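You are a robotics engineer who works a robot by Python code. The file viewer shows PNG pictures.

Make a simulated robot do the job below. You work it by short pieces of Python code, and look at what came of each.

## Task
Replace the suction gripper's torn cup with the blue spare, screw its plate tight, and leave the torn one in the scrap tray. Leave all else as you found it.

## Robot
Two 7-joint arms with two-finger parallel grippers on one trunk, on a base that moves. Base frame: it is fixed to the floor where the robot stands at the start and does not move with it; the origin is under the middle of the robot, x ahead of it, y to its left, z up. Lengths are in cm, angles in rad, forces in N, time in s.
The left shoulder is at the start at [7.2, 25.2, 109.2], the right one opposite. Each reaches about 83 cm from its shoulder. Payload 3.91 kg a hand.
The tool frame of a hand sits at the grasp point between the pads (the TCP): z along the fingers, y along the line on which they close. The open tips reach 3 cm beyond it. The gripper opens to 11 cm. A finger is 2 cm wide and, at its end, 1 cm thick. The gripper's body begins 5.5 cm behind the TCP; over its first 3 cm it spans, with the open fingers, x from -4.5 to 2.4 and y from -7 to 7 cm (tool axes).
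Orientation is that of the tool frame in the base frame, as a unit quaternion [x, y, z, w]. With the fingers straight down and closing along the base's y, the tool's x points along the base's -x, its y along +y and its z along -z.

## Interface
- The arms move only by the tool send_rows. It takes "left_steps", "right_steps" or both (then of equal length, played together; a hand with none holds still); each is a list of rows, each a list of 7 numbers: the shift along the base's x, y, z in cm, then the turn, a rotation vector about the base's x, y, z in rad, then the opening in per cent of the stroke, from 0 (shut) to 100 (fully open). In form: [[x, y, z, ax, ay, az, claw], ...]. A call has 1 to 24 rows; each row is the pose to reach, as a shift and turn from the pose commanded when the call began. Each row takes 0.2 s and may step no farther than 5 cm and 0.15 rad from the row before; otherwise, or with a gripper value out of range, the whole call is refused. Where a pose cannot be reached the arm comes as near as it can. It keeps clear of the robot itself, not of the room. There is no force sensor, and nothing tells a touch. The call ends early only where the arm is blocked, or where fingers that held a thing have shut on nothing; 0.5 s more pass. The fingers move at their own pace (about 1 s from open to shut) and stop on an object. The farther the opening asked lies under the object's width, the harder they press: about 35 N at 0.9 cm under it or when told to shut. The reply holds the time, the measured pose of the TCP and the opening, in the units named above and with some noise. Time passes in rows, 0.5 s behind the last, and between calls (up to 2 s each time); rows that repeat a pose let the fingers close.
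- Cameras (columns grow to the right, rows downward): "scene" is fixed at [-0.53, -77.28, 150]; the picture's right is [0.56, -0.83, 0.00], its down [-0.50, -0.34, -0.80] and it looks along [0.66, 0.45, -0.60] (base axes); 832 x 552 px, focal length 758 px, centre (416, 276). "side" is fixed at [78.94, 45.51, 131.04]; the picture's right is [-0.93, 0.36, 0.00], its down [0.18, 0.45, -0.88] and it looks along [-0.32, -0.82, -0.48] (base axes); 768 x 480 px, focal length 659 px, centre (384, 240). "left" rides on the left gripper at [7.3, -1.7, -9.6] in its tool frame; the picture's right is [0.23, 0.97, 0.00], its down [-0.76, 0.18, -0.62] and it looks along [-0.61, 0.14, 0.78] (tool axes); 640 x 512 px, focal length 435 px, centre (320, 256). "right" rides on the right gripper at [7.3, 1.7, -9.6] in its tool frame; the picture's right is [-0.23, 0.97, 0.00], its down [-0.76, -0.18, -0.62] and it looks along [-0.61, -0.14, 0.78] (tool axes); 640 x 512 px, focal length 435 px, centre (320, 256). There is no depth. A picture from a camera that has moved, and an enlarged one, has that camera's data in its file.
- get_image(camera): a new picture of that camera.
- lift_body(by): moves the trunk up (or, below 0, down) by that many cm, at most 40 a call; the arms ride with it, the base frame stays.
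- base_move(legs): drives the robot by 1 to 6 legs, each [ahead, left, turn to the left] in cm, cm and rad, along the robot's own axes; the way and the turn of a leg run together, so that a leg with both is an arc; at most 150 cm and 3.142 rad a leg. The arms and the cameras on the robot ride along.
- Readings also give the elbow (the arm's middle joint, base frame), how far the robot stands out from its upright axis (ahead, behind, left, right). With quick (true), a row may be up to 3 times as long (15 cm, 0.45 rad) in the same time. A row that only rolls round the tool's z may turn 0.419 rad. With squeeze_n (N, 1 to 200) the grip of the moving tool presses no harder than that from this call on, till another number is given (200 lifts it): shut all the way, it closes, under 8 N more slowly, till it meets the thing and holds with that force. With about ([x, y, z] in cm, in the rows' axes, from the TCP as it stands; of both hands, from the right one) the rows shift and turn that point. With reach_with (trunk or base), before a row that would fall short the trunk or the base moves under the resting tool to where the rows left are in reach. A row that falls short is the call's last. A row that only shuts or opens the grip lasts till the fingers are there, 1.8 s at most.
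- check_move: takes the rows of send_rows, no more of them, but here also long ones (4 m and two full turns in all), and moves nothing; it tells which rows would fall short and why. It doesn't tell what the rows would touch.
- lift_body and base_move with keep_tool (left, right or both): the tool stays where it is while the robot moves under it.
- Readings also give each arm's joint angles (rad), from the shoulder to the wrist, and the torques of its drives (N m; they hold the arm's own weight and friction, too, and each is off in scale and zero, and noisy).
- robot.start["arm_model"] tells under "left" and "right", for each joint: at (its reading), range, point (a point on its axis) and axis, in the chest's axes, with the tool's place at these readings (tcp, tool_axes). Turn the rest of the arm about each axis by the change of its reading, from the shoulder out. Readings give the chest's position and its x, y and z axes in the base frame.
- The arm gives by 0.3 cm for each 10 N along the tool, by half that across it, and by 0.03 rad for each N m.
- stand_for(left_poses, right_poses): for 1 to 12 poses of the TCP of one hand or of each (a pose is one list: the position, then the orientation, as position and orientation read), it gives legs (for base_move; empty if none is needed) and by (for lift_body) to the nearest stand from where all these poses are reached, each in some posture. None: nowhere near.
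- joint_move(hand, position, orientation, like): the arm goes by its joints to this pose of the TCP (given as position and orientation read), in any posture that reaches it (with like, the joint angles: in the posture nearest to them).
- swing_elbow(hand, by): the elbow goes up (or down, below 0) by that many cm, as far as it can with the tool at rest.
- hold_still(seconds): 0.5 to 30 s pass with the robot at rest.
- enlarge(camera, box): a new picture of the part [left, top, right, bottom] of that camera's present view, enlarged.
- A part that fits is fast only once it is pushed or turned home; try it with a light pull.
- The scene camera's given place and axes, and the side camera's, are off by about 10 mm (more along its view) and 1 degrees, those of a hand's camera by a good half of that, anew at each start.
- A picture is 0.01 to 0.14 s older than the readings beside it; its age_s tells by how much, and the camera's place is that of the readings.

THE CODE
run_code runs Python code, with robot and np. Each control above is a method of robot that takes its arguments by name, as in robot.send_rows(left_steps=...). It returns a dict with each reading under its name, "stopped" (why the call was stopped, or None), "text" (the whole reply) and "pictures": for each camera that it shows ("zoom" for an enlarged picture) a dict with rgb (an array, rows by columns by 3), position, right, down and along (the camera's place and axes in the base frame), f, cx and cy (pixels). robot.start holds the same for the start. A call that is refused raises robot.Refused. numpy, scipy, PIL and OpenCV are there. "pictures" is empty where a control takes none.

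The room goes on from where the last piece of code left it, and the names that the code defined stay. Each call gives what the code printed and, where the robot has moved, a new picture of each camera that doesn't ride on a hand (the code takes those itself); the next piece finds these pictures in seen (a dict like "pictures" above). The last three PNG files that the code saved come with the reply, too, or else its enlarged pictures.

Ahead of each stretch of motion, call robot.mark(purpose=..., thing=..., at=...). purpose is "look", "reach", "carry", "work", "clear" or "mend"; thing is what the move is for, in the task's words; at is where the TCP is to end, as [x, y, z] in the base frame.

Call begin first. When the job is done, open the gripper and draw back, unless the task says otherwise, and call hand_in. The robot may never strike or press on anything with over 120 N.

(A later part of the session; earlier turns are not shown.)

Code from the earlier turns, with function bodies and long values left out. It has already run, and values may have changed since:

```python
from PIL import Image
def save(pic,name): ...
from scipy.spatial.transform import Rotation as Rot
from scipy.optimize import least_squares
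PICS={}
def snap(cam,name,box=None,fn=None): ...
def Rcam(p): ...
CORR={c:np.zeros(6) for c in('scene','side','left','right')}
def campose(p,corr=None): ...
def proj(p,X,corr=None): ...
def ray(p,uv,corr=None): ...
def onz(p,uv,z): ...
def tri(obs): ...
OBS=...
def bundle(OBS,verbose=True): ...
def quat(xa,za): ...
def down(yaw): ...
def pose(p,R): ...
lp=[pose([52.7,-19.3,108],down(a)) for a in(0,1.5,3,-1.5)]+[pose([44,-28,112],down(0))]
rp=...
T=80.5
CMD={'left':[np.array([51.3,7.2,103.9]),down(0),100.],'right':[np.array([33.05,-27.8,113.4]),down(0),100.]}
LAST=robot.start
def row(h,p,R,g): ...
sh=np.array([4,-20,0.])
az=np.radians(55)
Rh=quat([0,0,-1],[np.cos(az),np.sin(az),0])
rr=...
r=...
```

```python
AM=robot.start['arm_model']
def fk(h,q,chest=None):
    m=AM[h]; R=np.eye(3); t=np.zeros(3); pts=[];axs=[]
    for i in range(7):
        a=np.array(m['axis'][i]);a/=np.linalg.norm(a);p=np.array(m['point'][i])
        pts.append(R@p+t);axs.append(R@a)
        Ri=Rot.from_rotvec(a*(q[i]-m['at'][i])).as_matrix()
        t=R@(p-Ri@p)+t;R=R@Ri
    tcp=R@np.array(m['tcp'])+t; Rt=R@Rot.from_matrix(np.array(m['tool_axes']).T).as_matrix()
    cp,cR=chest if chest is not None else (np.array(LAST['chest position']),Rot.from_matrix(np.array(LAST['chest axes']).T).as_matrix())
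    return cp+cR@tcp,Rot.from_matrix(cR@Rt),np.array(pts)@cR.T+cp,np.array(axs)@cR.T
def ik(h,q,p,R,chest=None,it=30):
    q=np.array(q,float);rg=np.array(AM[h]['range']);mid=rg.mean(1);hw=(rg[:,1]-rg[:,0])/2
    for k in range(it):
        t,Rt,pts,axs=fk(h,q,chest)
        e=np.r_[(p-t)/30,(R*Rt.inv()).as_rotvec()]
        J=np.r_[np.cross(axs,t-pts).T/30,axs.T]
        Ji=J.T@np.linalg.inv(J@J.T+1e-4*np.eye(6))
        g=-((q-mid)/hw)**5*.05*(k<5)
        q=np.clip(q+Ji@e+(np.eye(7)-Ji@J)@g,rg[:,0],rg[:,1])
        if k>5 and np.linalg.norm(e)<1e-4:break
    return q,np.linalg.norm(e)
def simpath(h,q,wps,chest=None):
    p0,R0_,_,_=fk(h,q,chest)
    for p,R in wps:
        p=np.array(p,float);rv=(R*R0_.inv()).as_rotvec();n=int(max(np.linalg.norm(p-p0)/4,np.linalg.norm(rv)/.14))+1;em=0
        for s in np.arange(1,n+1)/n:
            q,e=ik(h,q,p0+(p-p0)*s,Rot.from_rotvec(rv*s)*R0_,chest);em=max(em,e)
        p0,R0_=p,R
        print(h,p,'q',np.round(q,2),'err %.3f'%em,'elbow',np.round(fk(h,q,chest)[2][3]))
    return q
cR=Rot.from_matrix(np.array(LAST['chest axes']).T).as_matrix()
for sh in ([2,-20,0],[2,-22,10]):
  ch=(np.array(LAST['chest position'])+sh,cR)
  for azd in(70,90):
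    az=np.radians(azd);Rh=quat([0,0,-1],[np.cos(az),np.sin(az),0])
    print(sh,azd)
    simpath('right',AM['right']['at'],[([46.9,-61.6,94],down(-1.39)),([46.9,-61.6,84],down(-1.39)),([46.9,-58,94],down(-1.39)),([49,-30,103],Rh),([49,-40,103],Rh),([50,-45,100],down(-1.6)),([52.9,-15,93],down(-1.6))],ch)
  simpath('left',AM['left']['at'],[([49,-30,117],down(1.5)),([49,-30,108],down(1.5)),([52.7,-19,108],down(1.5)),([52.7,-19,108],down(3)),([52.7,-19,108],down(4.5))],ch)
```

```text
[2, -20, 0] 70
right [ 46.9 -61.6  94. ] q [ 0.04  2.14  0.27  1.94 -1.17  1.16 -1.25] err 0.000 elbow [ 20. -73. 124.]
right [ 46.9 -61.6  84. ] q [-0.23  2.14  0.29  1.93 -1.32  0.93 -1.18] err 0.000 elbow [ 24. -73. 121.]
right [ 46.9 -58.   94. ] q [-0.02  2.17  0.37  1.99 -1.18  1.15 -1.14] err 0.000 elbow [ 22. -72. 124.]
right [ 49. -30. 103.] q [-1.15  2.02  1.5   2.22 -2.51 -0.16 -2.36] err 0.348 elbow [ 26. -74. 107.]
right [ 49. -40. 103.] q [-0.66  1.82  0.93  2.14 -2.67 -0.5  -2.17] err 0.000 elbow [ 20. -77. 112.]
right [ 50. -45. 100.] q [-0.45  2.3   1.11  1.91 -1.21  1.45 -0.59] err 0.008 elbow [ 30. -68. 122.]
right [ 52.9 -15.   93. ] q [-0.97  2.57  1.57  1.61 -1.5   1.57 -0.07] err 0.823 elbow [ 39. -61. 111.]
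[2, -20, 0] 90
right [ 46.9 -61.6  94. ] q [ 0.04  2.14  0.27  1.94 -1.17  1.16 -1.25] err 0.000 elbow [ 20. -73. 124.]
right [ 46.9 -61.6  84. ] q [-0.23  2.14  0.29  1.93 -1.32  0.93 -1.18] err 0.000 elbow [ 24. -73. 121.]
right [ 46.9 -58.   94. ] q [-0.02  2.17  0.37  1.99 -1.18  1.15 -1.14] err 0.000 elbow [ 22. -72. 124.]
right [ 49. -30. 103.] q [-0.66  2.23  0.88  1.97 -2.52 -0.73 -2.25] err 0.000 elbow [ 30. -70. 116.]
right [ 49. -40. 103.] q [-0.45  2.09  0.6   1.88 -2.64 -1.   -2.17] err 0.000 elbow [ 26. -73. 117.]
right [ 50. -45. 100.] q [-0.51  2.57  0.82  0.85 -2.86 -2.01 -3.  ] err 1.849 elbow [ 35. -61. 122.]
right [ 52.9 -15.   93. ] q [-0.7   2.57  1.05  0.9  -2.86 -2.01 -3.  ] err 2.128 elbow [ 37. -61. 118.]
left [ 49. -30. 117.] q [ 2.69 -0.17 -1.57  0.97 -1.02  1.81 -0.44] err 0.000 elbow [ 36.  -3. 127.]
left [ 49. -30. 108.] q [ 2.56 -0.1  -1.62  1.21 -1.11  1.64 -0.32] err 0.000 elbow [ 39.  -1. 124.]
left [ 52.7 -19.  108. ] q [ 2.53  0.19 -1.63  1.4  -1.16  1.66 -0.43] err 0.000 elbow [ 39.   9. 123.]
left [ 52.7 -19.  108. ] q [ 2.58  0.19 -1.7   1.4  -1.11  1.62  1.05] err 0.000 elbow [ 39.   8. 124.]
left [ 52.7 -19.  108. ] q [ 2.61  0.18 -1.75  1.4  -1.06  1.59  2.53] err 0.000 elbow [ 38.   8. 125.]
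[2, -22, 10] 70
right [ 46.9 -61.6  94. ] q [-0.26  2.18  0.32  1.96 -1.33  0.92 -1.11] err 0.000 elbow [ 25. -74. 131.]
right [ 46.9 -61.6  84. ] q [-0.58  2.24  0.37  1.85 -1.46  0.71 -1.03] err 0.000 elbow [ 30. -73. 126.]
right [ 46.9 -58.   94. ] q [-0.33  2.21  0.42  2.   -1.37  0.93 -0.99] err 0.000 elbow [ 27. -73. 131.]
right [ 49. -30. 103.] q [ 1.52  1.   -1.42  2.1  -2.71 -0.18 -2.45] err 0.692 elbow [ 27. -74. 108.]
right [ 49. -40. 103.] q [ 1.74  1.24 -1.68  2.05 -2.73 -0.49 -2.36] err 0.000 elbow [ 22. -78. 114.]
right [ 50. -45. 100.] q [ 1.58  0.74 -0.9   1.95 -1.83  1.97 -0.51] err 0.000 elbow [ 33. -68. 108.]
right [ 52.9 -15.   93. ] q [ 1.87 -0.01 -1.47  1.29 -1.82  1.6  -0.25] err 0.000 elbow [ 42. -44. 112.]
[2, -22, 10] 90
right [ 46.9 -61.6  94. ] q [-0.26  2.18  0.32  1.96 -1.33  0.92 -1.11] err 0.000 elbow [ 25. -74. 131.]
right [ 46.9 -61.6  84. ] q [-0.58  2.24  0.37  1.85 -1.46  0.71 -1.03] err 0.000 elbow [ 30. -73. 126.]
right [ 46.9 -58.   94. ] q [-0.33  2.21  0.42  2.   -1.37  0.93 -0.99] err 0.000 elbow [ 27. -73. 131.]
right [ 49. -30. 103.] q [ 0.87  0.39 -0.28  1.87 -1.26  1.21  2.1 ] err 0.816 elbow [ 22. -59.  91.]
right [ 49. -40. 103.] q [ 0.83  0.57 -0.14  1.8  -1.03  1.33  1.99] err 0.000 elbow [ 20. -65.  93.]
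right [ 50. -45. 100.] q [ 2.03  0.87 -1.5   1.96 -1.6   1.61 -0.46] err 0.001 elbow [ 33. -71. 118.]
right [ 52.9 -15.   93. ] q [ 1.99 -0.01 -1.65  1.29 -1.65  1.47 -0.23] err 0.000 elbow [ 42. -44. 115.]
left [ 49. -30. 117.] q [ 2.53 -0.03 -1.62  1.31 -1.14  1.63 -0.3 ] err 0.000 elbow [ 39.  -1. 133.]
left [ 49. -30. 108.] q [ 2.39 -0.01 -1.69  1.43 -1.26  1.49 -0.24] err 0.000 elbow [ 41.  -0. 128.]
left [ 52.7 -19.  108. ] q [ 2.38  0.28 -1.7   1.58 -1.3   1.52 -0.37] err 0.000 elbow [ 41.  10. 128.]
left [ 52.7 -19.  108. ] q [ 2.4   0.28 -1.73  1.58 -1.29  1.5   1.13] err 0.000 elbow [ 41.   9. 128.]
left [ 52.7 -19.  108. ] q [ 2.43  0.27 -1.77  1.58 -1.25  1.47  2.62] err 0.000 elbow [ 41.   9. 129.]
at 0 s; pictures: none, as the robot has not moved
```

```python
for sh in ([3,-17,0],[3,-17,8]):
  ch=(np.array(LAST['chest position'])+sh,cR)
  q0,e=ik('right',[1.5,1.1,-1.0,1.8,-1.8,1.7,2.0],np.array([46.9,-61.6,94]),down(1.75),ch);print(sh,q0,e)
  for azd in(75,90):
    az=np.radians(azd);Rh=quat([0,0,1],[np.cos(az),np.sin(az),0])
    simpath('right',q0,[([46.9,-61.6,84],down(1.75)),([46.9,-58,92],down(1.75)),([48,-42,100],quat([1,-.35,.5],[.15,.6,-.75])),([49,-26,105],Rh),([47,-39,105],Rh),([52.9,-15,93],down(-1.6)),([49,-42,86],down(-1.6)),([58,-53,86],down(-1.6))],ch)
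  simpath('left',AM['left']['at'],[([49,-26,117],down(-.2)),([49,-26,110],down(-.2)),([52.7,-19,108],down(-.2))],ch)
```

```text
[3, -17, 0] [ 1.602  1.35  -0.884  1.921 -1.602  1.794  1.922] 2.9660201746790875e-09
right [ 46.9 -61.6  84. ] q [ 1.45  1.36 -1.02  1.91 -1.72  1.53  1.91] err 0.000 elbow [ 19. -74. 105.]
right [ 46.9 -58.   92. ] q [ 1.64  1.31 -0.98  1.99 -1.62  1.75  2.03] err 0.000 elbow [ 21. -74. 106.]
right [ 48. -42. 100.] q [ 1.66  1.24 -0.88  2.1  -1.22  1.27  0.83] err 0.000 elbow [ 23. -73. 105.]
right [ 49. -26. 105.] q [ 1.26  0.91 -0.7   2.21 -1.21  0.48 -0.62] err 0.000 elbow [ 27. -67.  94.]
right [ 47. -39. 105.] q [ 0.77  1.14 -0.15  2.16 -0.67  0.74 -1.08] err 0.000 elbow [ 17. -72.  96.]
right [ 52.9 -15.   93. ] q [ 2.09  0.15 -1.48  1.51 -1.59  1.66 -0.18] err 0.000 elbow [ 44. -44. 109.]
right [ 49. -42.  86.] q [ 2.04  0.95 -1.63  2.03 -1.65  1.49 -0.46] err 0.000 elbow [ 32. -68. 108.]
right [ 58. -53.  86.] q [ 2.04  0.98 -1.61  1.59 -1.61  1.48 -0.93] err 0.000 elbow [ 31. -68. 108.]
right [ 46.9 -61.6  84. ] q [ 1.45  1.36 -1.02  1.91 -1.72  1.53  1.91] err 0.000 elbow [ 19. -74. 105.]
right [ 46.9 -58.   92. ] q [ 1.64  1.31 -0.98  1.99 -1.62  1.75  2.03] err 0.000 elbow [ 21. -74. 106.]
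right [ 48. -42. 100.] q [ 1.66  1.24 -0.88  2.1  -1.22  1.27  0.83] err 0.000 elbow [ 23. -73. 105.]
right [ 49. -26. 105.] q [ 1.25  0.77 -0.59  2.02 -0.93  0.84 -0.9 ] err 0.000 elbow [ 29. -64.  92.]
right [ 47. -39. 105.] q [ 0.98  1.02 -0.27  1.98 -0.61  1.09 -1.12] err 0.000 elbow [ 21. -70.  94.]
right [ 52.9 -15.   93. ] q [ 2.09  0.15 -1.48  1.51 -1.59  1.66 -0.18] err 0.000 elbow [ 44. -44. 109.]
right [ 49. -42.  86.] q [ 2.04  0.95 -1.63  2.03 -1.65  1.49 -0.46] err 0.000 elbow [ 32. -68. 108.]
right [ 58. -53.  86.] q [ 2.04  0.98 -1.61  1.59 -1.61  1.48 -0.93] err 0.000 elbow [ 31. -68. 108.]
left [ 49. -26. 117.] q [ 2.63 -0.12 -1.44  1.06 -1.13  1.86 -2.05] err 0.000 elbow [ 38.   1. 126.]
left [ 49. -26. 110.] q [ 2.53 -0.07 -1.51  1.25 -1.17  1.73 -1.97] err 0.000 elbow [ 40.   3. 123.]
left [ 52.7 -19.  108. ] q [ 2.48  0.12 -1.55  1.36 -1.21  1.71 -2.07] err 0.000 elbow [ 41.   9. 122.]
[3, -17, 8] [ 1.441  1.358 -0.95   1.92  -1.702  1.59   1.91 ] 1.3322053130350705e-09
right [ 46.9 -61.6  84. ] q [ 1.31  1.3  -1.07  1.83 -1.83  1.36  1.9 ] err 0.000 elbow [ 19. -74. 110.]
right [ 46.9 -58.   92. ] q [ 1.46  1.3  -1.02  1.97 -1.75  1.57  2.02] err 0.000 elbow [ 20. -74. 112.]
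right [ 48. -42. 100.] q [ 1.47  1.26 -0.93  2.11 -1.33  1.11  0.74] err 0.000 elbow [ 21. -73. 111.]
right [ 49. -26. 105.] q [ 1.03  0.86 -0.68  2.14 -1.12  0.49 -0.95] err 0.000 elbow [ 23. -66.  98.]
right [ 47. -39. 105.] q [ 0.62  1.06 -0.18  2.09 -0.68  0.78 -1.3 ] err 0.000 elbow [ 15. -71. 101.]
right [ 52.9 -15.   93. ] q [ 1.91  0.15 -1.49  1.5  -1.76  1.61 -0.2 ] err 0.000 elbow [ 43. -44. 111.]
right [ 49. -42.  86.] q [ 1.85  0.92 -1.64  1.96 -1.82  1.38 -0.47] err 0.000 elbow [ 32. -67. 111.]
right [ 58. -53.  86.] q [ 1.87  0.94 -1.6   1.53 -1.7   1.35 -0.94] err 0.000 elbow [ 32. -67. 112.]
right [ 46.9 -61.6  84. ] q [ 1.31  1.3  -1.07  1.83 -1.83  1.36  1.9 ] err 0.000 elbow [ 19. -74. 110.]
right [ 46.9 -58.   92. ] q [ 1.46  1.3  -1.02  1.97 -1.75  1.57  2.02] err 0.000 elbow [ 20. -74. 112.]
right [ 48. -42. 100.] q [ 1.47  1.26 -0.93  2.11 -1.33  1.11  0.74] err 0.000 elbow [ 21. -73. 111.]
right [ 49. -26. 105.] q [ 1.08  0.75 -0.61  1.96 -0.91  0.86 -1.13] err 0.000 elbow [ 26. -64.  97.]
right [ 47. -39. 105.] q [ 0.84  0.99 -0.33  1.91 -0.62  1.11 -1.33] err 0.000 elbow [ 19. -70. 100.]
right [ 52.9 -15.   93. ] q [ 1.92  0.15 -1.49  1.5  -1.76  1.61 -0.2 ] err 0.000 elbow [ 43. -44. 111.]
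right [ 49. -42.  86.] q [ 1.85  0.92 -1.64  1.96 -1.82  1.38 -0.47] err 0.000 elbow [ 32. -67. 111.]
right [ 58. -53.  86.] q [ 1.87  0.94 -1.6   1.53 -1.7   1.35 -0.94] err 0.000 elbow [ 32. -67. 112.]
left [ 49. -26. 117.] q [ 2.49 -0.06 -1.48  1.28 -1.21  1.74 -1.96] err 0.000 elbow [ 41.   3. 130.]
left [ 49. -26. 110.] q [ 2.39 -0.04 -1.57  1.39 -1.28  1.62 -1.91] err 0.000 elbow [ 42.   4. 127.]
left [ 52.7 -19.  108. ] q [ 2.36  0.15 -1.61  1.48 -1.32  1.6  -2.01] err 0.000 elbow [ 43.  10. 126.]
at 0 s; pictures: none, as the robot has not moved
```

```python
def show(r):
    global LAST
    LAST=r
    print('t',r['time_s'],'stopped',r['stopped'])
    for h in('left','right'):
        print(h,r[h+'_position'],r[h+'_orientation'],'w',r[h+'_gripper_width'],'\n   q',r[h+'_joint angles'],'tq',r[h+'_joint torques'],'el',r[h+'_elbow'])
robot.mark(purpose="reach",thing="screwdriver",at=[46.9,-61.6,84.0])
r=robot.base_move(legs=[[3,-17,0]]); show(r); print(r['text'])
snap('left','L1',None,'a.png');snap('right','R1',None,'b.png')
```

```text
t 2.5 stopped None
left [54.34, -9.83, 103.95] [-0.001, 1.0, 0.0, 0.0] w 10.99 
   q [2.354, 0.375, -1.508, 1.571, -1.332, 1.724, -1.918] tq [18.07, 2.68, 9.41, -0.15, 0.12, -0.08, -0.07] el [41.0, 17.62, 117.51]
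right [36.15, -44.7, 113.38] [-0.001, 1.0, 0.0, 0.0] w 11.01 
   q [0.403, 2.222, 0.702, 2.189, -0.752, 1.56, -2.248] tq [6.3, 7.29, 5.63, -5.5, 0.06, 0.04, -0.05] el [14.96, -67.21, 130.43]
time_s: 2.5
left_position: [54.34, -9.83, 103.95]
left_orientation: [-0.001, 1.0, 0.0, 0.0]
left_gripper_width: 10.99
left_joint angles: [2.354, 0.375, -1.508, 1.571, -1.332, 1.724, -1.918]
left_joint torques: [18.07, 2.68, 9.41, -0.15, 0.12, -0.08, -0.07]
left_elbow: [41.0, 17.62, 117.51]
right_position: [36.15, -44.7, 113.38]
right_orientation: [-0.001, 1.0, 0.0, 0.0]
right_gripper_width: 11.01
right_joint angles: [0.403, 2.222, 0.702, 2.189, -0.752, 1.56, -2.248]
right_joint torques: [6.3, 7.29, 5.63, -5.5, 0.06, 0.04, -0.05]
right_elbow: [14.96, -67.21, 130.43]
trunk travel left (down, up): [-35.7, 15.8]
robot x, y, heading: [3.16, -17.32, 0.004]
stands out: [56.0, 30.5, 41.0, 58.4]
chest position: [8.55, -16.94, 110.15]
chest axes: [[0.8632, 0.0016, -0.5048], [-0.0017, 1.0, 0.0003], [0.5048, 0.0006, 0.8633]]
at 2 s; pictures: scene, side, a.png, b.png
```

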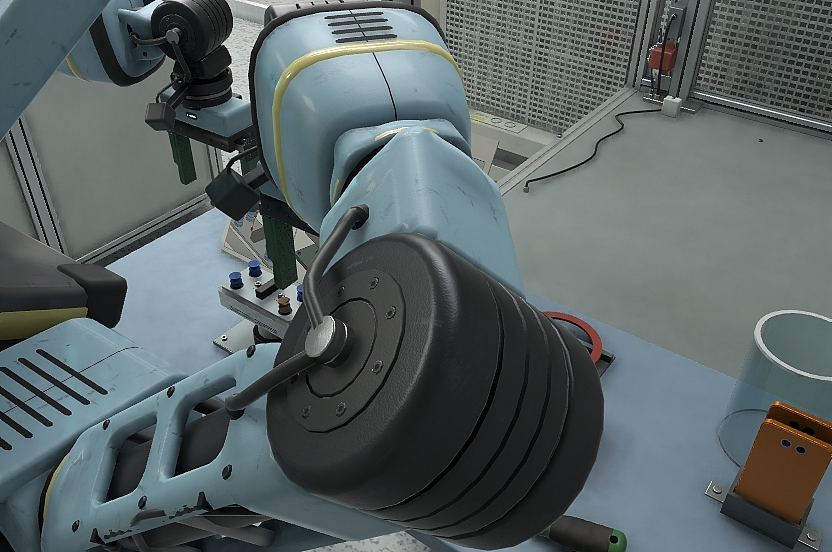

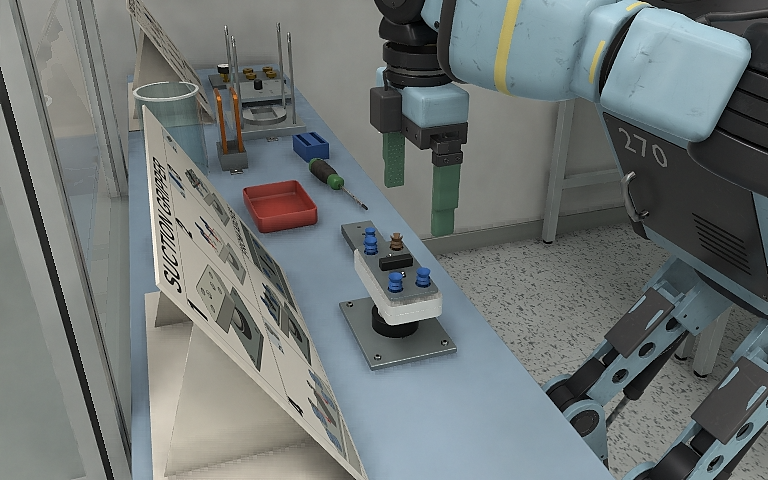

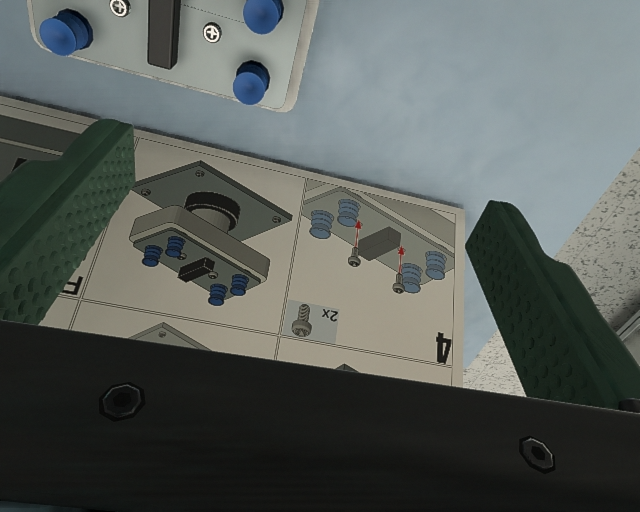

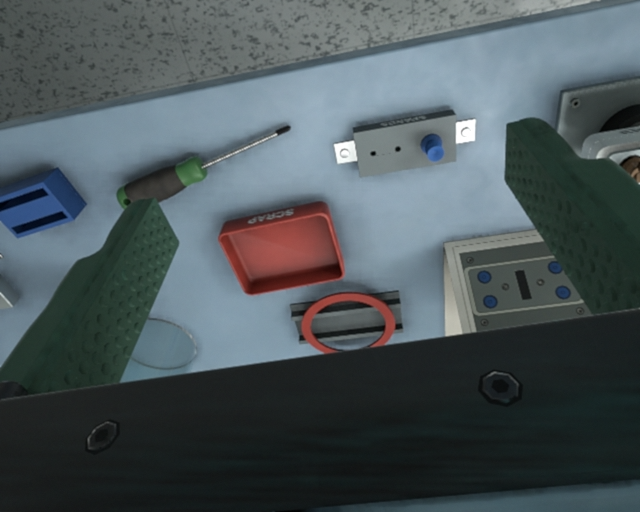

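```python
snap('left','L1a',[90,0,290,120],'a.png');snap('right','R1a',[325,90,485,195],'b.png');snap('right','R1b',[110,105,300,225],'c.png')
snap('left','L1b',[25,0,132,85]);snap('left','L1c',[180,0,287,85]);snap('right','R1c',[530,65,637,150])
```

```text
at 2 s; pictures: a.png, b.png, c.png
```

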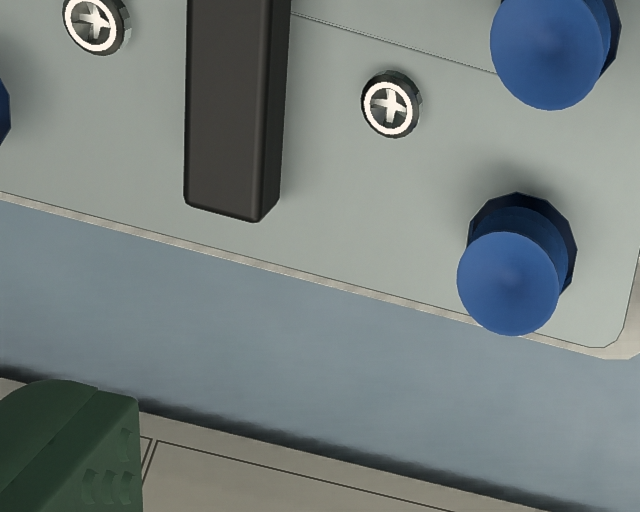

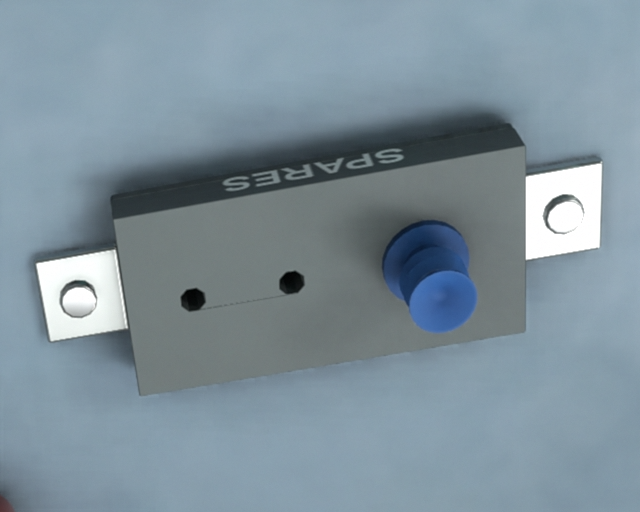

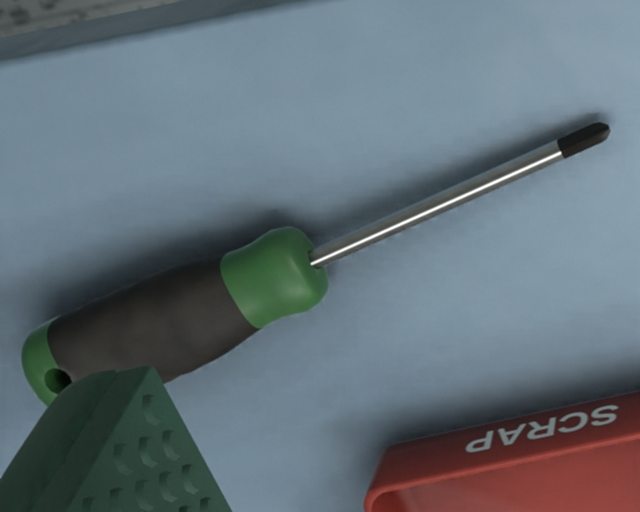

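```python
save(PICS['L1b'],'a.png');save(PICS['L1c'],'b.png');save(PICS['R1c'],'c.png')
```

```text
at 2 s; pictures: a.png, b.png, c.png
```

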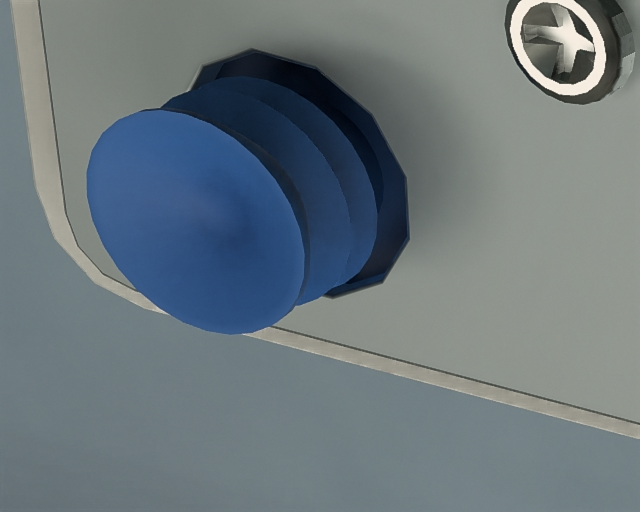

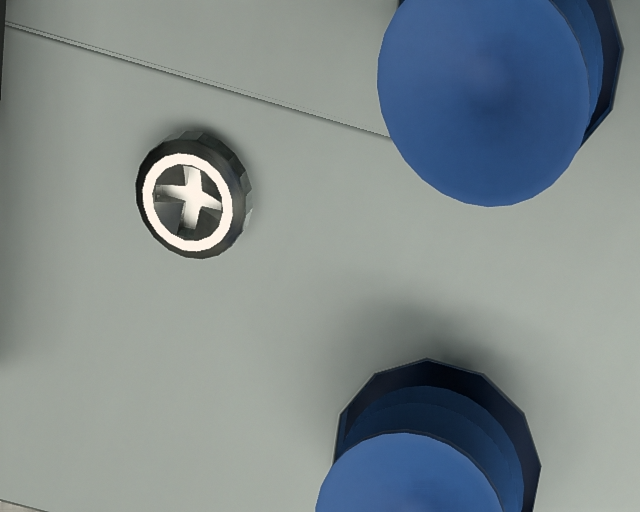

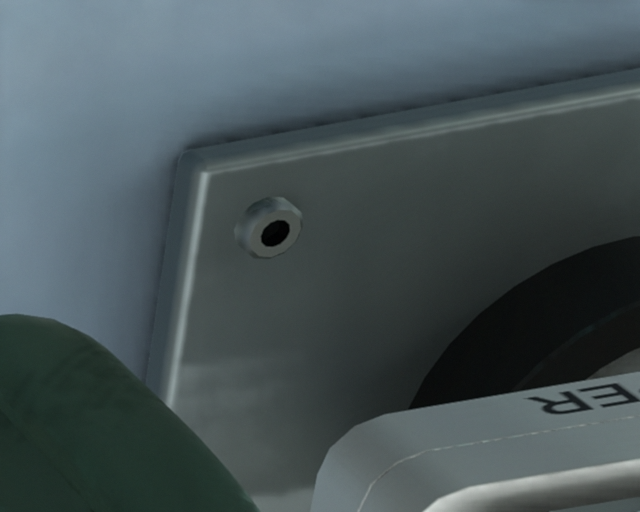

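```python
def mont(names,fn,cols=2):
    ims=[PICS[n]['rgb'] if isinstance(n,str) else n for n in names]
    H=max(i.shape[0] for i in ims);W=max(i.shape[1] for i in ims)
    rows=(len(ims)+cols-1)//cols;M=np.zeros((H*rows,W*cols,3),np.uint8)
    for k,i in enumerate(ims): M[k//cols*H:k//cols*H+i.shape[0],k%cols*W:k%cols*W+i.shape[1]]=i
    Image.fromarray(M).save(fn)
def bright(n,g=.6): return (255*(PICS[n]['rgb']/255.)**g).astype(np.uint8)
snap('left','Lf1',[50,105,178,207]);snap('left','Lf2',[440,185,568,287]);snap('right','Rf1',[72,185,200,287]);snap('right','Rf2',[462,105,590,207])
mont([bright('Lf1'),bright('Lf2')],'a.png');mont([bright('Rf1'),bright('Rf2')],'b.png')
snap('left','Lb1',[60,350,188,452]);snap('left','Lb2',[475,400,603,502]);snap('right','Rb1',[40,385,168,487]);snap('right','Rb2',[440,335,568,437])
mont([bright(n) for n in('Lb1','Lb2','Rb1','Rb2')],'c.png')
```

```text
at 2 s; pictures: a.png, b.png, c.png
```

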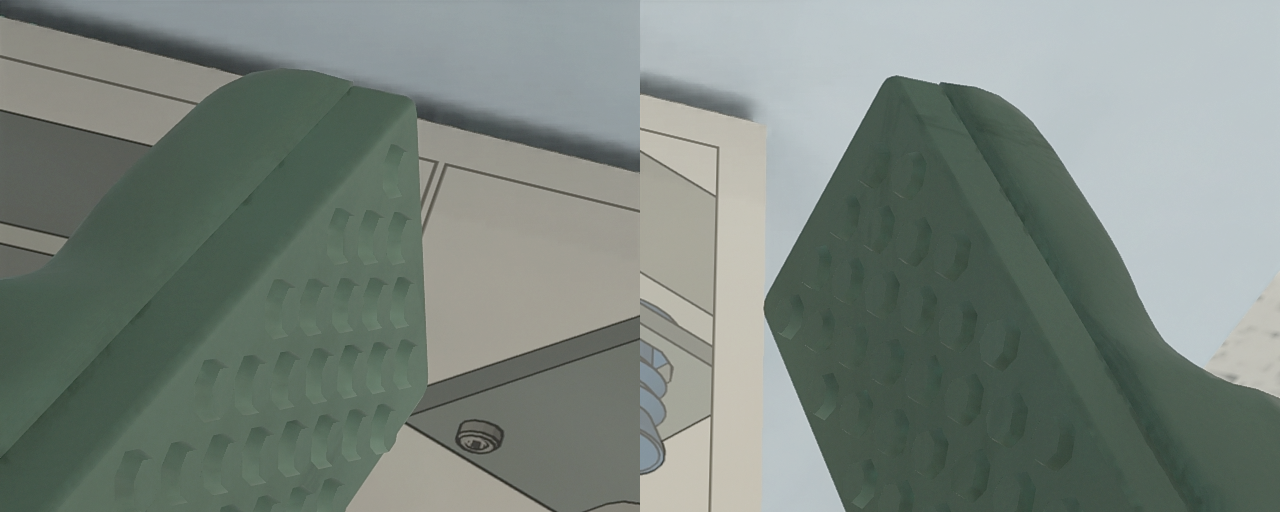

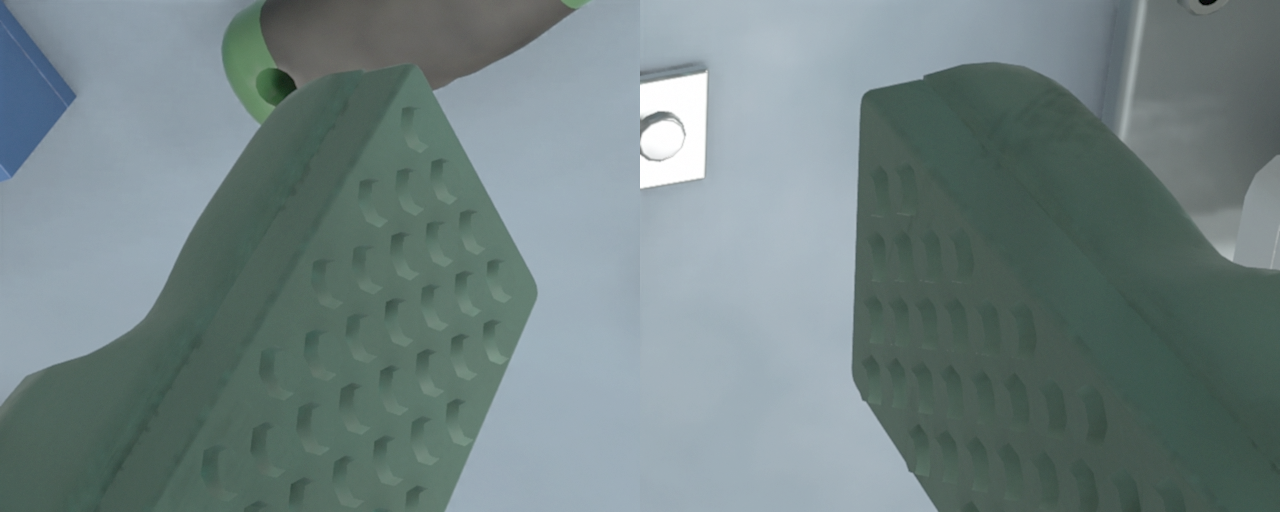

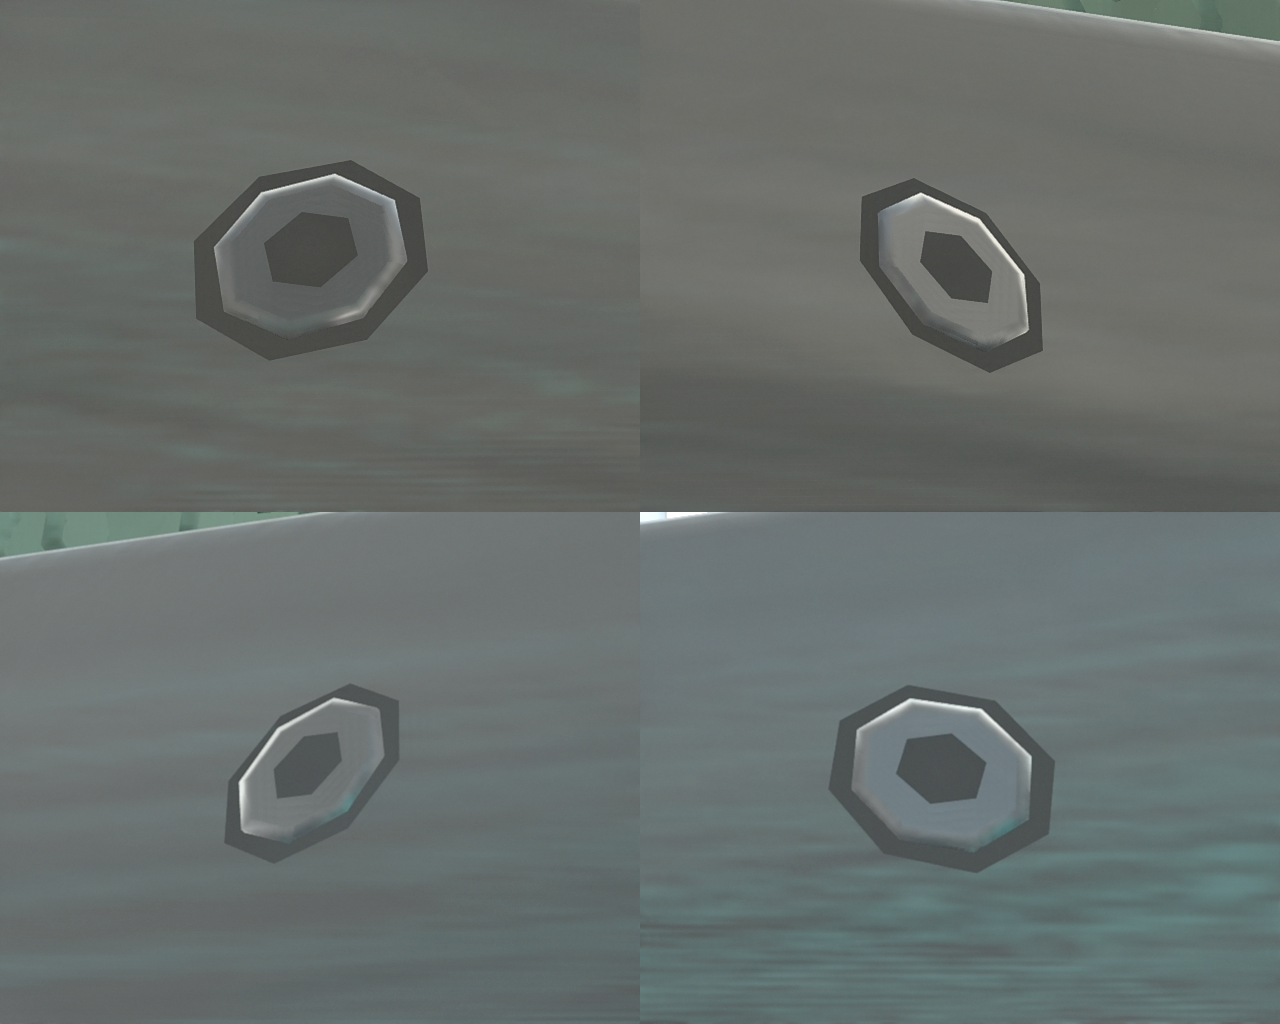

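```python
for n,rd,h in(('L0',robot.start,'left'),('L1',LAST,'left'),('R0',robot.start,'right'),('R1',LAST,'right')):
    Rt=Rot.from_quat(rd[h+'_orientation']);print(n,Rt.inv().apply(PICS[n]['position']-np.array(rd[h+'_position'])),np.round((Rt.inv().as_matrix()@Rcam(PICS[n])).T.ravel(),4).tolist())
def nomcam(h):
    s=-1 if h=='left' else 1
    al=np.array([-.6077,-s*.1415,.7814]);al/=np.linalg.norm(al);ri=np.array([-s*.2268,.9739,0]);ri-=al*(ri@al);ri/=np.linalg.norm(ri)
    return np.array([7.3,s*1.7,-9.6]),np.array([ri,np.cross(al,ri),al]).T
NOM={h:nomcam(h) for h in('left','right')}
def toolpic(n):
    p=dict(PICS[n]) if isinstance(n,str) else dict(n);C,R=NOM[p['cam']];p.update(position=C,right=R[:,0],down=R[:,1],along=R[:,2]);return p
TOBS=[('Lf1','c',1,-1,(416,97)),('Lf1','c',-1,-1,(428,389)),('Lf2','c',1,1,(249,73)),('Lf2','c',-1,1,(121,306)),
('Rf1','c',1,-1,(416,63)),('Rf1','c',-1,-1,(539,293)),('Rf2','c',1,1,(222,92)),('Rf2','c',-1,1,(211,379)),
('Lb1','b',1,-1,(311,249)),('Lb2','b',1,1,(316,267)),('Rb1','b',1,-1,(308,253)),('Rb2','b',1,1,(301,256))]
for k,v in {'sA':{'L1b':(557,43)},'sB':{'L1c':(187.5,203)},'c2':{'L1a':(508.5,283)},'c3':{'L1b':(195.5,221.5)},'b2':{'R1c':(275,233)},
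 'h1':{'R1a':(193,299.5)},'h2':{'R1a':(292,282.5)},'sp':{'R1a':(442.5,301)},'k1':{'R1a':(78,301)},'k2':{'R1a':(566,216)},
 'q1':{'R1a':(112,220)},'q2':{'R1a':(139,396)},'q3':{'R1a':(526,145)},'q4':{'R1a':(525,332)},'tip':{'R1b':(610,130)},'neck':{'R1b':(313,258)}}.items(): OBS[k].update(v)
OBS['tip'].pop('Dc');OBS['neck'].pop('Sc')
def bundle(verbose=True,extra=None):
    global STC
    names=list(OBS); cams=['scene','side','left','right']
    key=lambda p:(p['cam'],)+tuple(np.round(p['position'],2))
    sts=sorted({key(PICS[pn]) for n in names for pn in OBS[n] if PICS[pn]['cam'] in('left','right')})
    ob=[(PICS[pn],i,uv,sts.index(key(PICS[pn])) if PICS[pn]['cam'] in('left','right') else len(sts),n+':'+pn) for i,n in enumerate(names) for pn,uv in OBS[n].items()]
    ob+=[(toolpic(t[0]),len(names)+j,t[4],len(sts),t[0]) for j,t in enumerate(TOBS)]
    C0=np.array([o[0]['position'] for o in ob]);R0_=np.array([Rcam(o[0]) for o in ob]);ci=np.array([cams.index(o[0]['cam']) for o in ob]);si=np.array([o[3] for o in ob]);pi=np.array([o[1] for o in ob])
    F=np.array([o[0]['f'] for o in ob]);UV=np.array([np.array(o[2])-[o[0]['cx'],o[0]['cy']] for o in ob])
    N=len(names)
    x0=np.concatenate([CORR[c] for c in cams]+[tri(OBS[n]) for n in names]+[[1,5.5,3,2,3,-6.5],np.zeros(6*len(sts))])
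    def res(x):
        co=x[:24].reshape(4,6);Pw=x[24:24+3*N].reshape(N,3);g=x[24+3*N:30+3*N];st=np.r_[x[30+3*N:].reshape(-1,6),np.zeros((1,6))]
        PT=np.array([(g[:3] if t[1]=='c' else g[3:])*[t[2],t[3],1] for t in TOBS]);A=np.r_[Pw,PT]
        c=co[ci]+st[si];C=C0+np.einsum('nij,nj->ni',R0_,c[:,:3]);R=R0_@Rot.from_rotvec(c[:,3:]).as_matrix()
        q=np.einsum('ni,nij->nj',A[pi]-C,R);e=F[:,None]*q[:,:2]/q[:,2:]-UV
        return co,Pw,g,st,e
    def f(x):
        co,Pw,g,st,e=res(x);D=dict(zip(names,Pw));ex=[]
        for grp in LEVEL:
            z=np.array([D[n][2] for n in grp if n in D]);ex+=list((z-z.mean())/.02)
        return np.r_[(co/np.array([[1],[1],[.55],[.55]])/[.6,.6,1,.01,.01,.01]).ravel(),(g[:3]-[1,5.5,3])/[.1,.03,.1],(st/[.05,.05,.05,.0015,.0015,.0015]).ravel(),e.ravel()/1.2,ex]
    s=least_squares(f,x0,x_scale='jac');co,Pw,g,st,e=res(s.x);CORR.update(dict(zip(cams,co)));STC=dict(zip(sts,st))
    sd=np.sqrt(np.diag(np.linalg.pinv(s.jac.T@s.jac)))
    if verbose:
        for c in cams:print(c,np.round(CORR[c],4).tolist())
        print('tool',g,'cost',s.cost,'st rms',st[:-1].std(0)*[1,1,1,100,100,100])
        for i,n in enumerate(names):print(n,Pw[i],sd[24+3*i:27+3*i])
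        print([(o[4],np.round(v,1).tolist()) for o,v in zip(ob,e) if abs(v).max()>2])
    return dict(zip(names,Pw))
STC={}
def campose(p,corr=None):
    c=CORR[p['cam']]+STC.get((p['cam'],)+tuple(np.round(p['position'],2)),0)
    R=Rcam(p); return np.array(p['position'])+R@c[:3], R@Rot.from_rotvec(c[3:]).as_matrix()
LEVEL=[('sA','sB'),('c1','c2','c3'),('b1','b2','b3','b4'),('h1','h2','q1','q2','q3','q4'),('k1','k2')]
P=bundle()
```

```text
L0 [ 7.25 -1.93 -9.57] [0.226, 0.9741, 0.0011, -0.7613, 0.1773, -0.6237, -0.6077, 0.1401, 0.7817]
L1 [ 7.333 -1.695 -9.54 ] [0.2269, 0.9739, 0.0009, -0.7613, 0.178, -0.6235, -0.6074, 0.1408, 0.7818]
R0 [ 7.33  1.69 -9.41] [-0.2281, 0.9736, -0.002, -0.7606, -0.1794, -0.6239, -0.6078, -0.1408, 0.7815]
R1 [ 7.386  1.805 -9.47 ] [-0.2262, 0.9741, -0.001, -0.7618, -0.1775, -0.623, -0.607, -0.1401, 0.7822]
scene [0.0604, 0.4396, -1.1789, 0.0091, 0.0011, -0.0069]
side [-0.3757, 0.8378, 0.588, 0.0001, -0.002, -0.0034]
left [0.2915, 0.0245, 0.7423, -0.0037, -0.0088, -0.0004]
right [-0.0841, 0.1489, 0.5492, -0.0011, -0.0087, -0.0035]
tool [ 0.96   5.512  2.951  2.321  2.499 -6.334] cost 30.91588611023286 st rms [0.017 0.021 0.02  0.066 0.066 0.072]
sA [ 53.161 -19.79   89.503] [0.082 0.046 0.149]
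sB [ 53.33  -15.393  89.496] [0.081 0.045 0.15 ]
c1 [ 51.765 -13.018  90.826] [0.093 0.072 0.148]
c2 [ 55.079 -13.159  90.821] [0.084 0.048 0.148]
c3 [ 54.745 -22.13   90.821] [0.083 0.049 0.146]
b1 [ 49.21  -11.613  81.119] [0.095 0.08  0.17 ]
b2 [ 48.759 -23.153  81.12 ] [0.089 0.054 0.171]
b3 [ 57.298 -23.489  81.117] [0.106 0.074 0.169]
b4 [ 57.762 -11.941  81.119] [0.101 0.085 0.171]
h1 [ 49.269 -42.62   81.532] [0.093 0.072 0.173]
h2 [ 49.374 -40.133  81.529] [0.092 0.067 0.172]
sp [ 49.487 -36.87   83.948] [0.089 0.061 0.167]
k1 [ 49.158 -45.51   80.494] [0.097 0.079 0.178]
k2 [ 49.65  -33.149  80.494] [0.095 0.06  0.178]
q1 [ 46.754 -44.214  81.516] [0.089 0.074 0.173]
q2 [ 51.664 -44.404  81.522] [0.099 0.077 0.173]
q3 [ 47.131 -34.277  81.521] [0.087 0.059 0.172]
q4 [ 52.074 -34.478  81.52 ] [0.098 0.061 0.173]
tip [ 45.17  -50.197  80.447] [0.096 0.09  0.185]
neck [ 46.863 -60.209  81.004] [0.106 0.13  0.201]
hole [ 48.173 -68.844  83.138] [0.113 0.148 0.19 ]
[('tip:Sc', [1.7, -2.1])]
at 2 s; pictures: none, as the robot has not moved
```

```python
def fixpic(p,rd):
    h=p['cam']
    if h in('left','right') and not p.get('fixed'):
        Rt=Rot.concatenate([Rot.from_quat(rd[h+'_orientation']),Rot.from_matrix(Rcam(p)@NOM[h][1].T)]).mean([1,2])
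        R=Rt.as_matrix()@NOM[h][1]
        p['given']=p['position'];p['tcp']=np.array(rd[h+'_position']);p['Rt']=Rt
        p.update(position=p['tcp']+Rt.apply(NOM[h][0]),right=R[:,0],down=R[:,1],along=R[:,2],fixed=True)
for n,p in PICS.items(): fixpic(p,robot.start if n[1]=='0' else LAST)
def snap(cam,name,box=None,fn=None):
    r=robot.get_image(camera=cam) if box is None else robot.enlarge(camera=cam,box=[int(round(b)) for b in box])
    p=dict(r['pictures'][cam if box is None else 'zoom']); p['cam']=cam; fixpic(p,LAST)
    PICS[name]=p
    if fn: save(p,fn)
    return p
def zoom(cam,name,X,k=6,fn=None):
    p=snap(cam,'_'+cam);H,W=p['rgb'].shape[:2];u,v=proj(p,X);w,h=W/k,H/k
    l=min(max(u-w/2,0),W-w);t=min(max(v-h/2,0),H-h)
    return snap(cam,name,[l,t,l+w,t+h],fn)
STC={};P=bundle()
qa=np.array(LAST['right_joint angles']);qb,e=ik('right',[1.6,1.3,-0.9,1.9,-1.6,1.8,1.9],np.array([47.25,-62.5,92]),down(1.739));print(qb,e)
for s in np.linspace(0,1,11):
    t,R,pts,_=fk('right',qa+(qb-qa)*s);print(np.round(t,1),np.round(R.apply([0,0,1]),2),np.round(pts[3]))
print('orange',tri({'S0':(776,403),'D0':(220,90)}),tri({'S0':(765,420),'D0':(235,89)}))
```

```text
scene [0.2092, 0.3421, -1.5039, 0.0085, 0.0006, -0.0073]
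side [-0.4316, 0.905, 0.1762, 0.0006, -0.002, -0.0048]
left [0.2912, 0.0457, 0.7533, -0.0019, -0.0088, -0.0002]
right [-0.085, 0.1712, 0.561, 0.0009, -0.0086, -0.0038]
tool [ 0.959  5.511  2.957  2.314  2.492 -6.337] cost 31.352890712664763 st rms [0.028 0.015 0.01  0.041 0.071 0.07 ]
sA [ 53.221 -19.784  89.485] [0.082 0.046 0.149]
sB [ 53.39  -15.372  89.477] [0.081 0.045 0.15 ]
c1 [ 51.814 -12.987  90.81 ] [0.093 0.072 0.148]
c2 [ 55.146 -13.13   90.805] [0.084 0.048 0.149]
c3 [ 54.813 -22.131  90.806] [0.083 0.049 0.147]
b1 [ 49.241 -11.576  81.059] [0.096 0.08  0.17 ]
b2 [ 48.808 -23.165  81.06 ] [0.089 0.055 0.171]
b3 [ 57.376 -23.493  81.057] [0.106 0.075 0.17 ]
b4 [ 57.823 -11.852  81.058] [0.101 0.086 0.172]
h1 [ 49.326 -42.709  81.489] [0.093 0.072 0.173]
h2 [ 49.43  -40.212  81.485] [0.092 0.068 0.173]
sp [ 49.544 -36.936  83.913] [0.089 0.061 0.167]
k1 [ 49.215 -45.611  80.446] [0.097 0.079 0.179]
k2 [ 49.7   -33.202  80.445] [0.095 0.06  0.178]
q1 [ 46.803 -44.312  81.474] [0.089 0.074 0.173]
q2 [ 51.73  -44.498  81.478] [0.099 0.077 0.173]
q3 [ 47.175 -34.336  81.477] [0.087 0.059 0.173]
q4 [ 52.133 -34.535  81.476] [0.098 0.061 0.173]
tip [ 45.213 -50.319  80.409] [0.096 0.09  0.185]
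neck [ 46.918 -60.362  80.976] [0.106 0.13  0.202]
hole [ 48.244 -69.039  83.116] [0.113 0.148 0.19 ]
[('tip:Sc', [1.7, -2.2])]
[ 1.578  1.368 -0.921  1.898 -1.623  1.733  1.896] 2.1518640114594137e-09
[ 36.1 -44.7 113.2] [-0.  0. -1.] [ 15. -67. 130.]
[ 37.4 -49.2 113.1] [ 0.05  0.02 -1.  ] [ 13. -69. 128.]
[ 38.2 -53.4 112.2] [ 0.09  0.04 -1.  ] [ 11. -71. 126.]
[ 38.8 -57.2 110.7] [ 0.11  0.06 -0.99] [ 10. -73. 123.]
[ 39.4 -60.3 108.4] [ 0.12  0.08 -0.99] [ 10. -74. 120.]
[ 40.1 -62.5 105.7] [ 0.12  0.09 -0.99] [ 10. -75. 117.]
[ 41.1 -63.9 102.7] [ 0.1   0.1  -0.99] [ 11. -75. 114.]
[ 42.3 -64.5  99.7] [ 0.08  0.1  -0.99] [ 12. -75. 111.]
[ 43.7 -64.4  96.7] [ 0.05  0.09 -0.99] [ 14. -75. 109.]
[ 45.4 -63.6  94.1] [ 0.02  0.05 -1.  ] [ 16. -75. 107.]
[ 47.2 -62.5  92. ] [ 0.  0. -1.] [ 19. -74. 106.]
orange [ 63.825 -78.077  95.415] [ 61.027 -77.792  95.34 ]
at 2 s; pictures: none, as the robot has not moved
```

```python
robot.mark(purpose="reach",thing="screwdriver",at=[47.3,-62.6,83.3])
r=robot.joint_move(hand="right",position=[47.3,-62.6,92.0],orientation=down(1.739).as_quat().tolist(),like=qb.tolist()); show(r); print(r['chest position'])
CMD['right']=[np.array([47.3,-62.6,92.0]),down(1.739),100.]
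CMD['left']=[np.array([54.33,-9.83,103.92]),down(0.002),100.]
snap('right','R2',None,'a.png')
zoom('right','R2a',P['tip']);zoom('right','R2b',P['neck'],4);zoom('right','R2c',(P['h2']+P['sp'])/2,3);zoom('right','R2d',P['hole'])
mont(['R2a','R2b','R2c','R2d'],'b.png')
```

```text
t 8.5 stopped None
left [54.34, -9.83, 103.95] [-0.001, 1.0, 0.0, 0.0] w 10.99 
   q [2.354, 0.375, -1.506, 1.571, -1.332, 1.724, -1.918] tq [18.03, 2.66, 9.48, -0.16, 0.11, -0.09, -0.09] el [41.0, 17.62, 117.51]
right [47.26, -62.54, 92.08] [0.763, -0.646, 0.001, 0.001] w 11.01 
   q [1.513, 1.353, -0.841, 1.892, -1.639, 1.756, 1.894] tq [9.09, 7.54, 8.63, 0.49, 0.13, -0.04, -0.09] el [19.18, -74.21, 105.51]
[8.55, -16.94, 110.1]
at 8 s; pictures: scene, side, a.png, b.png
```

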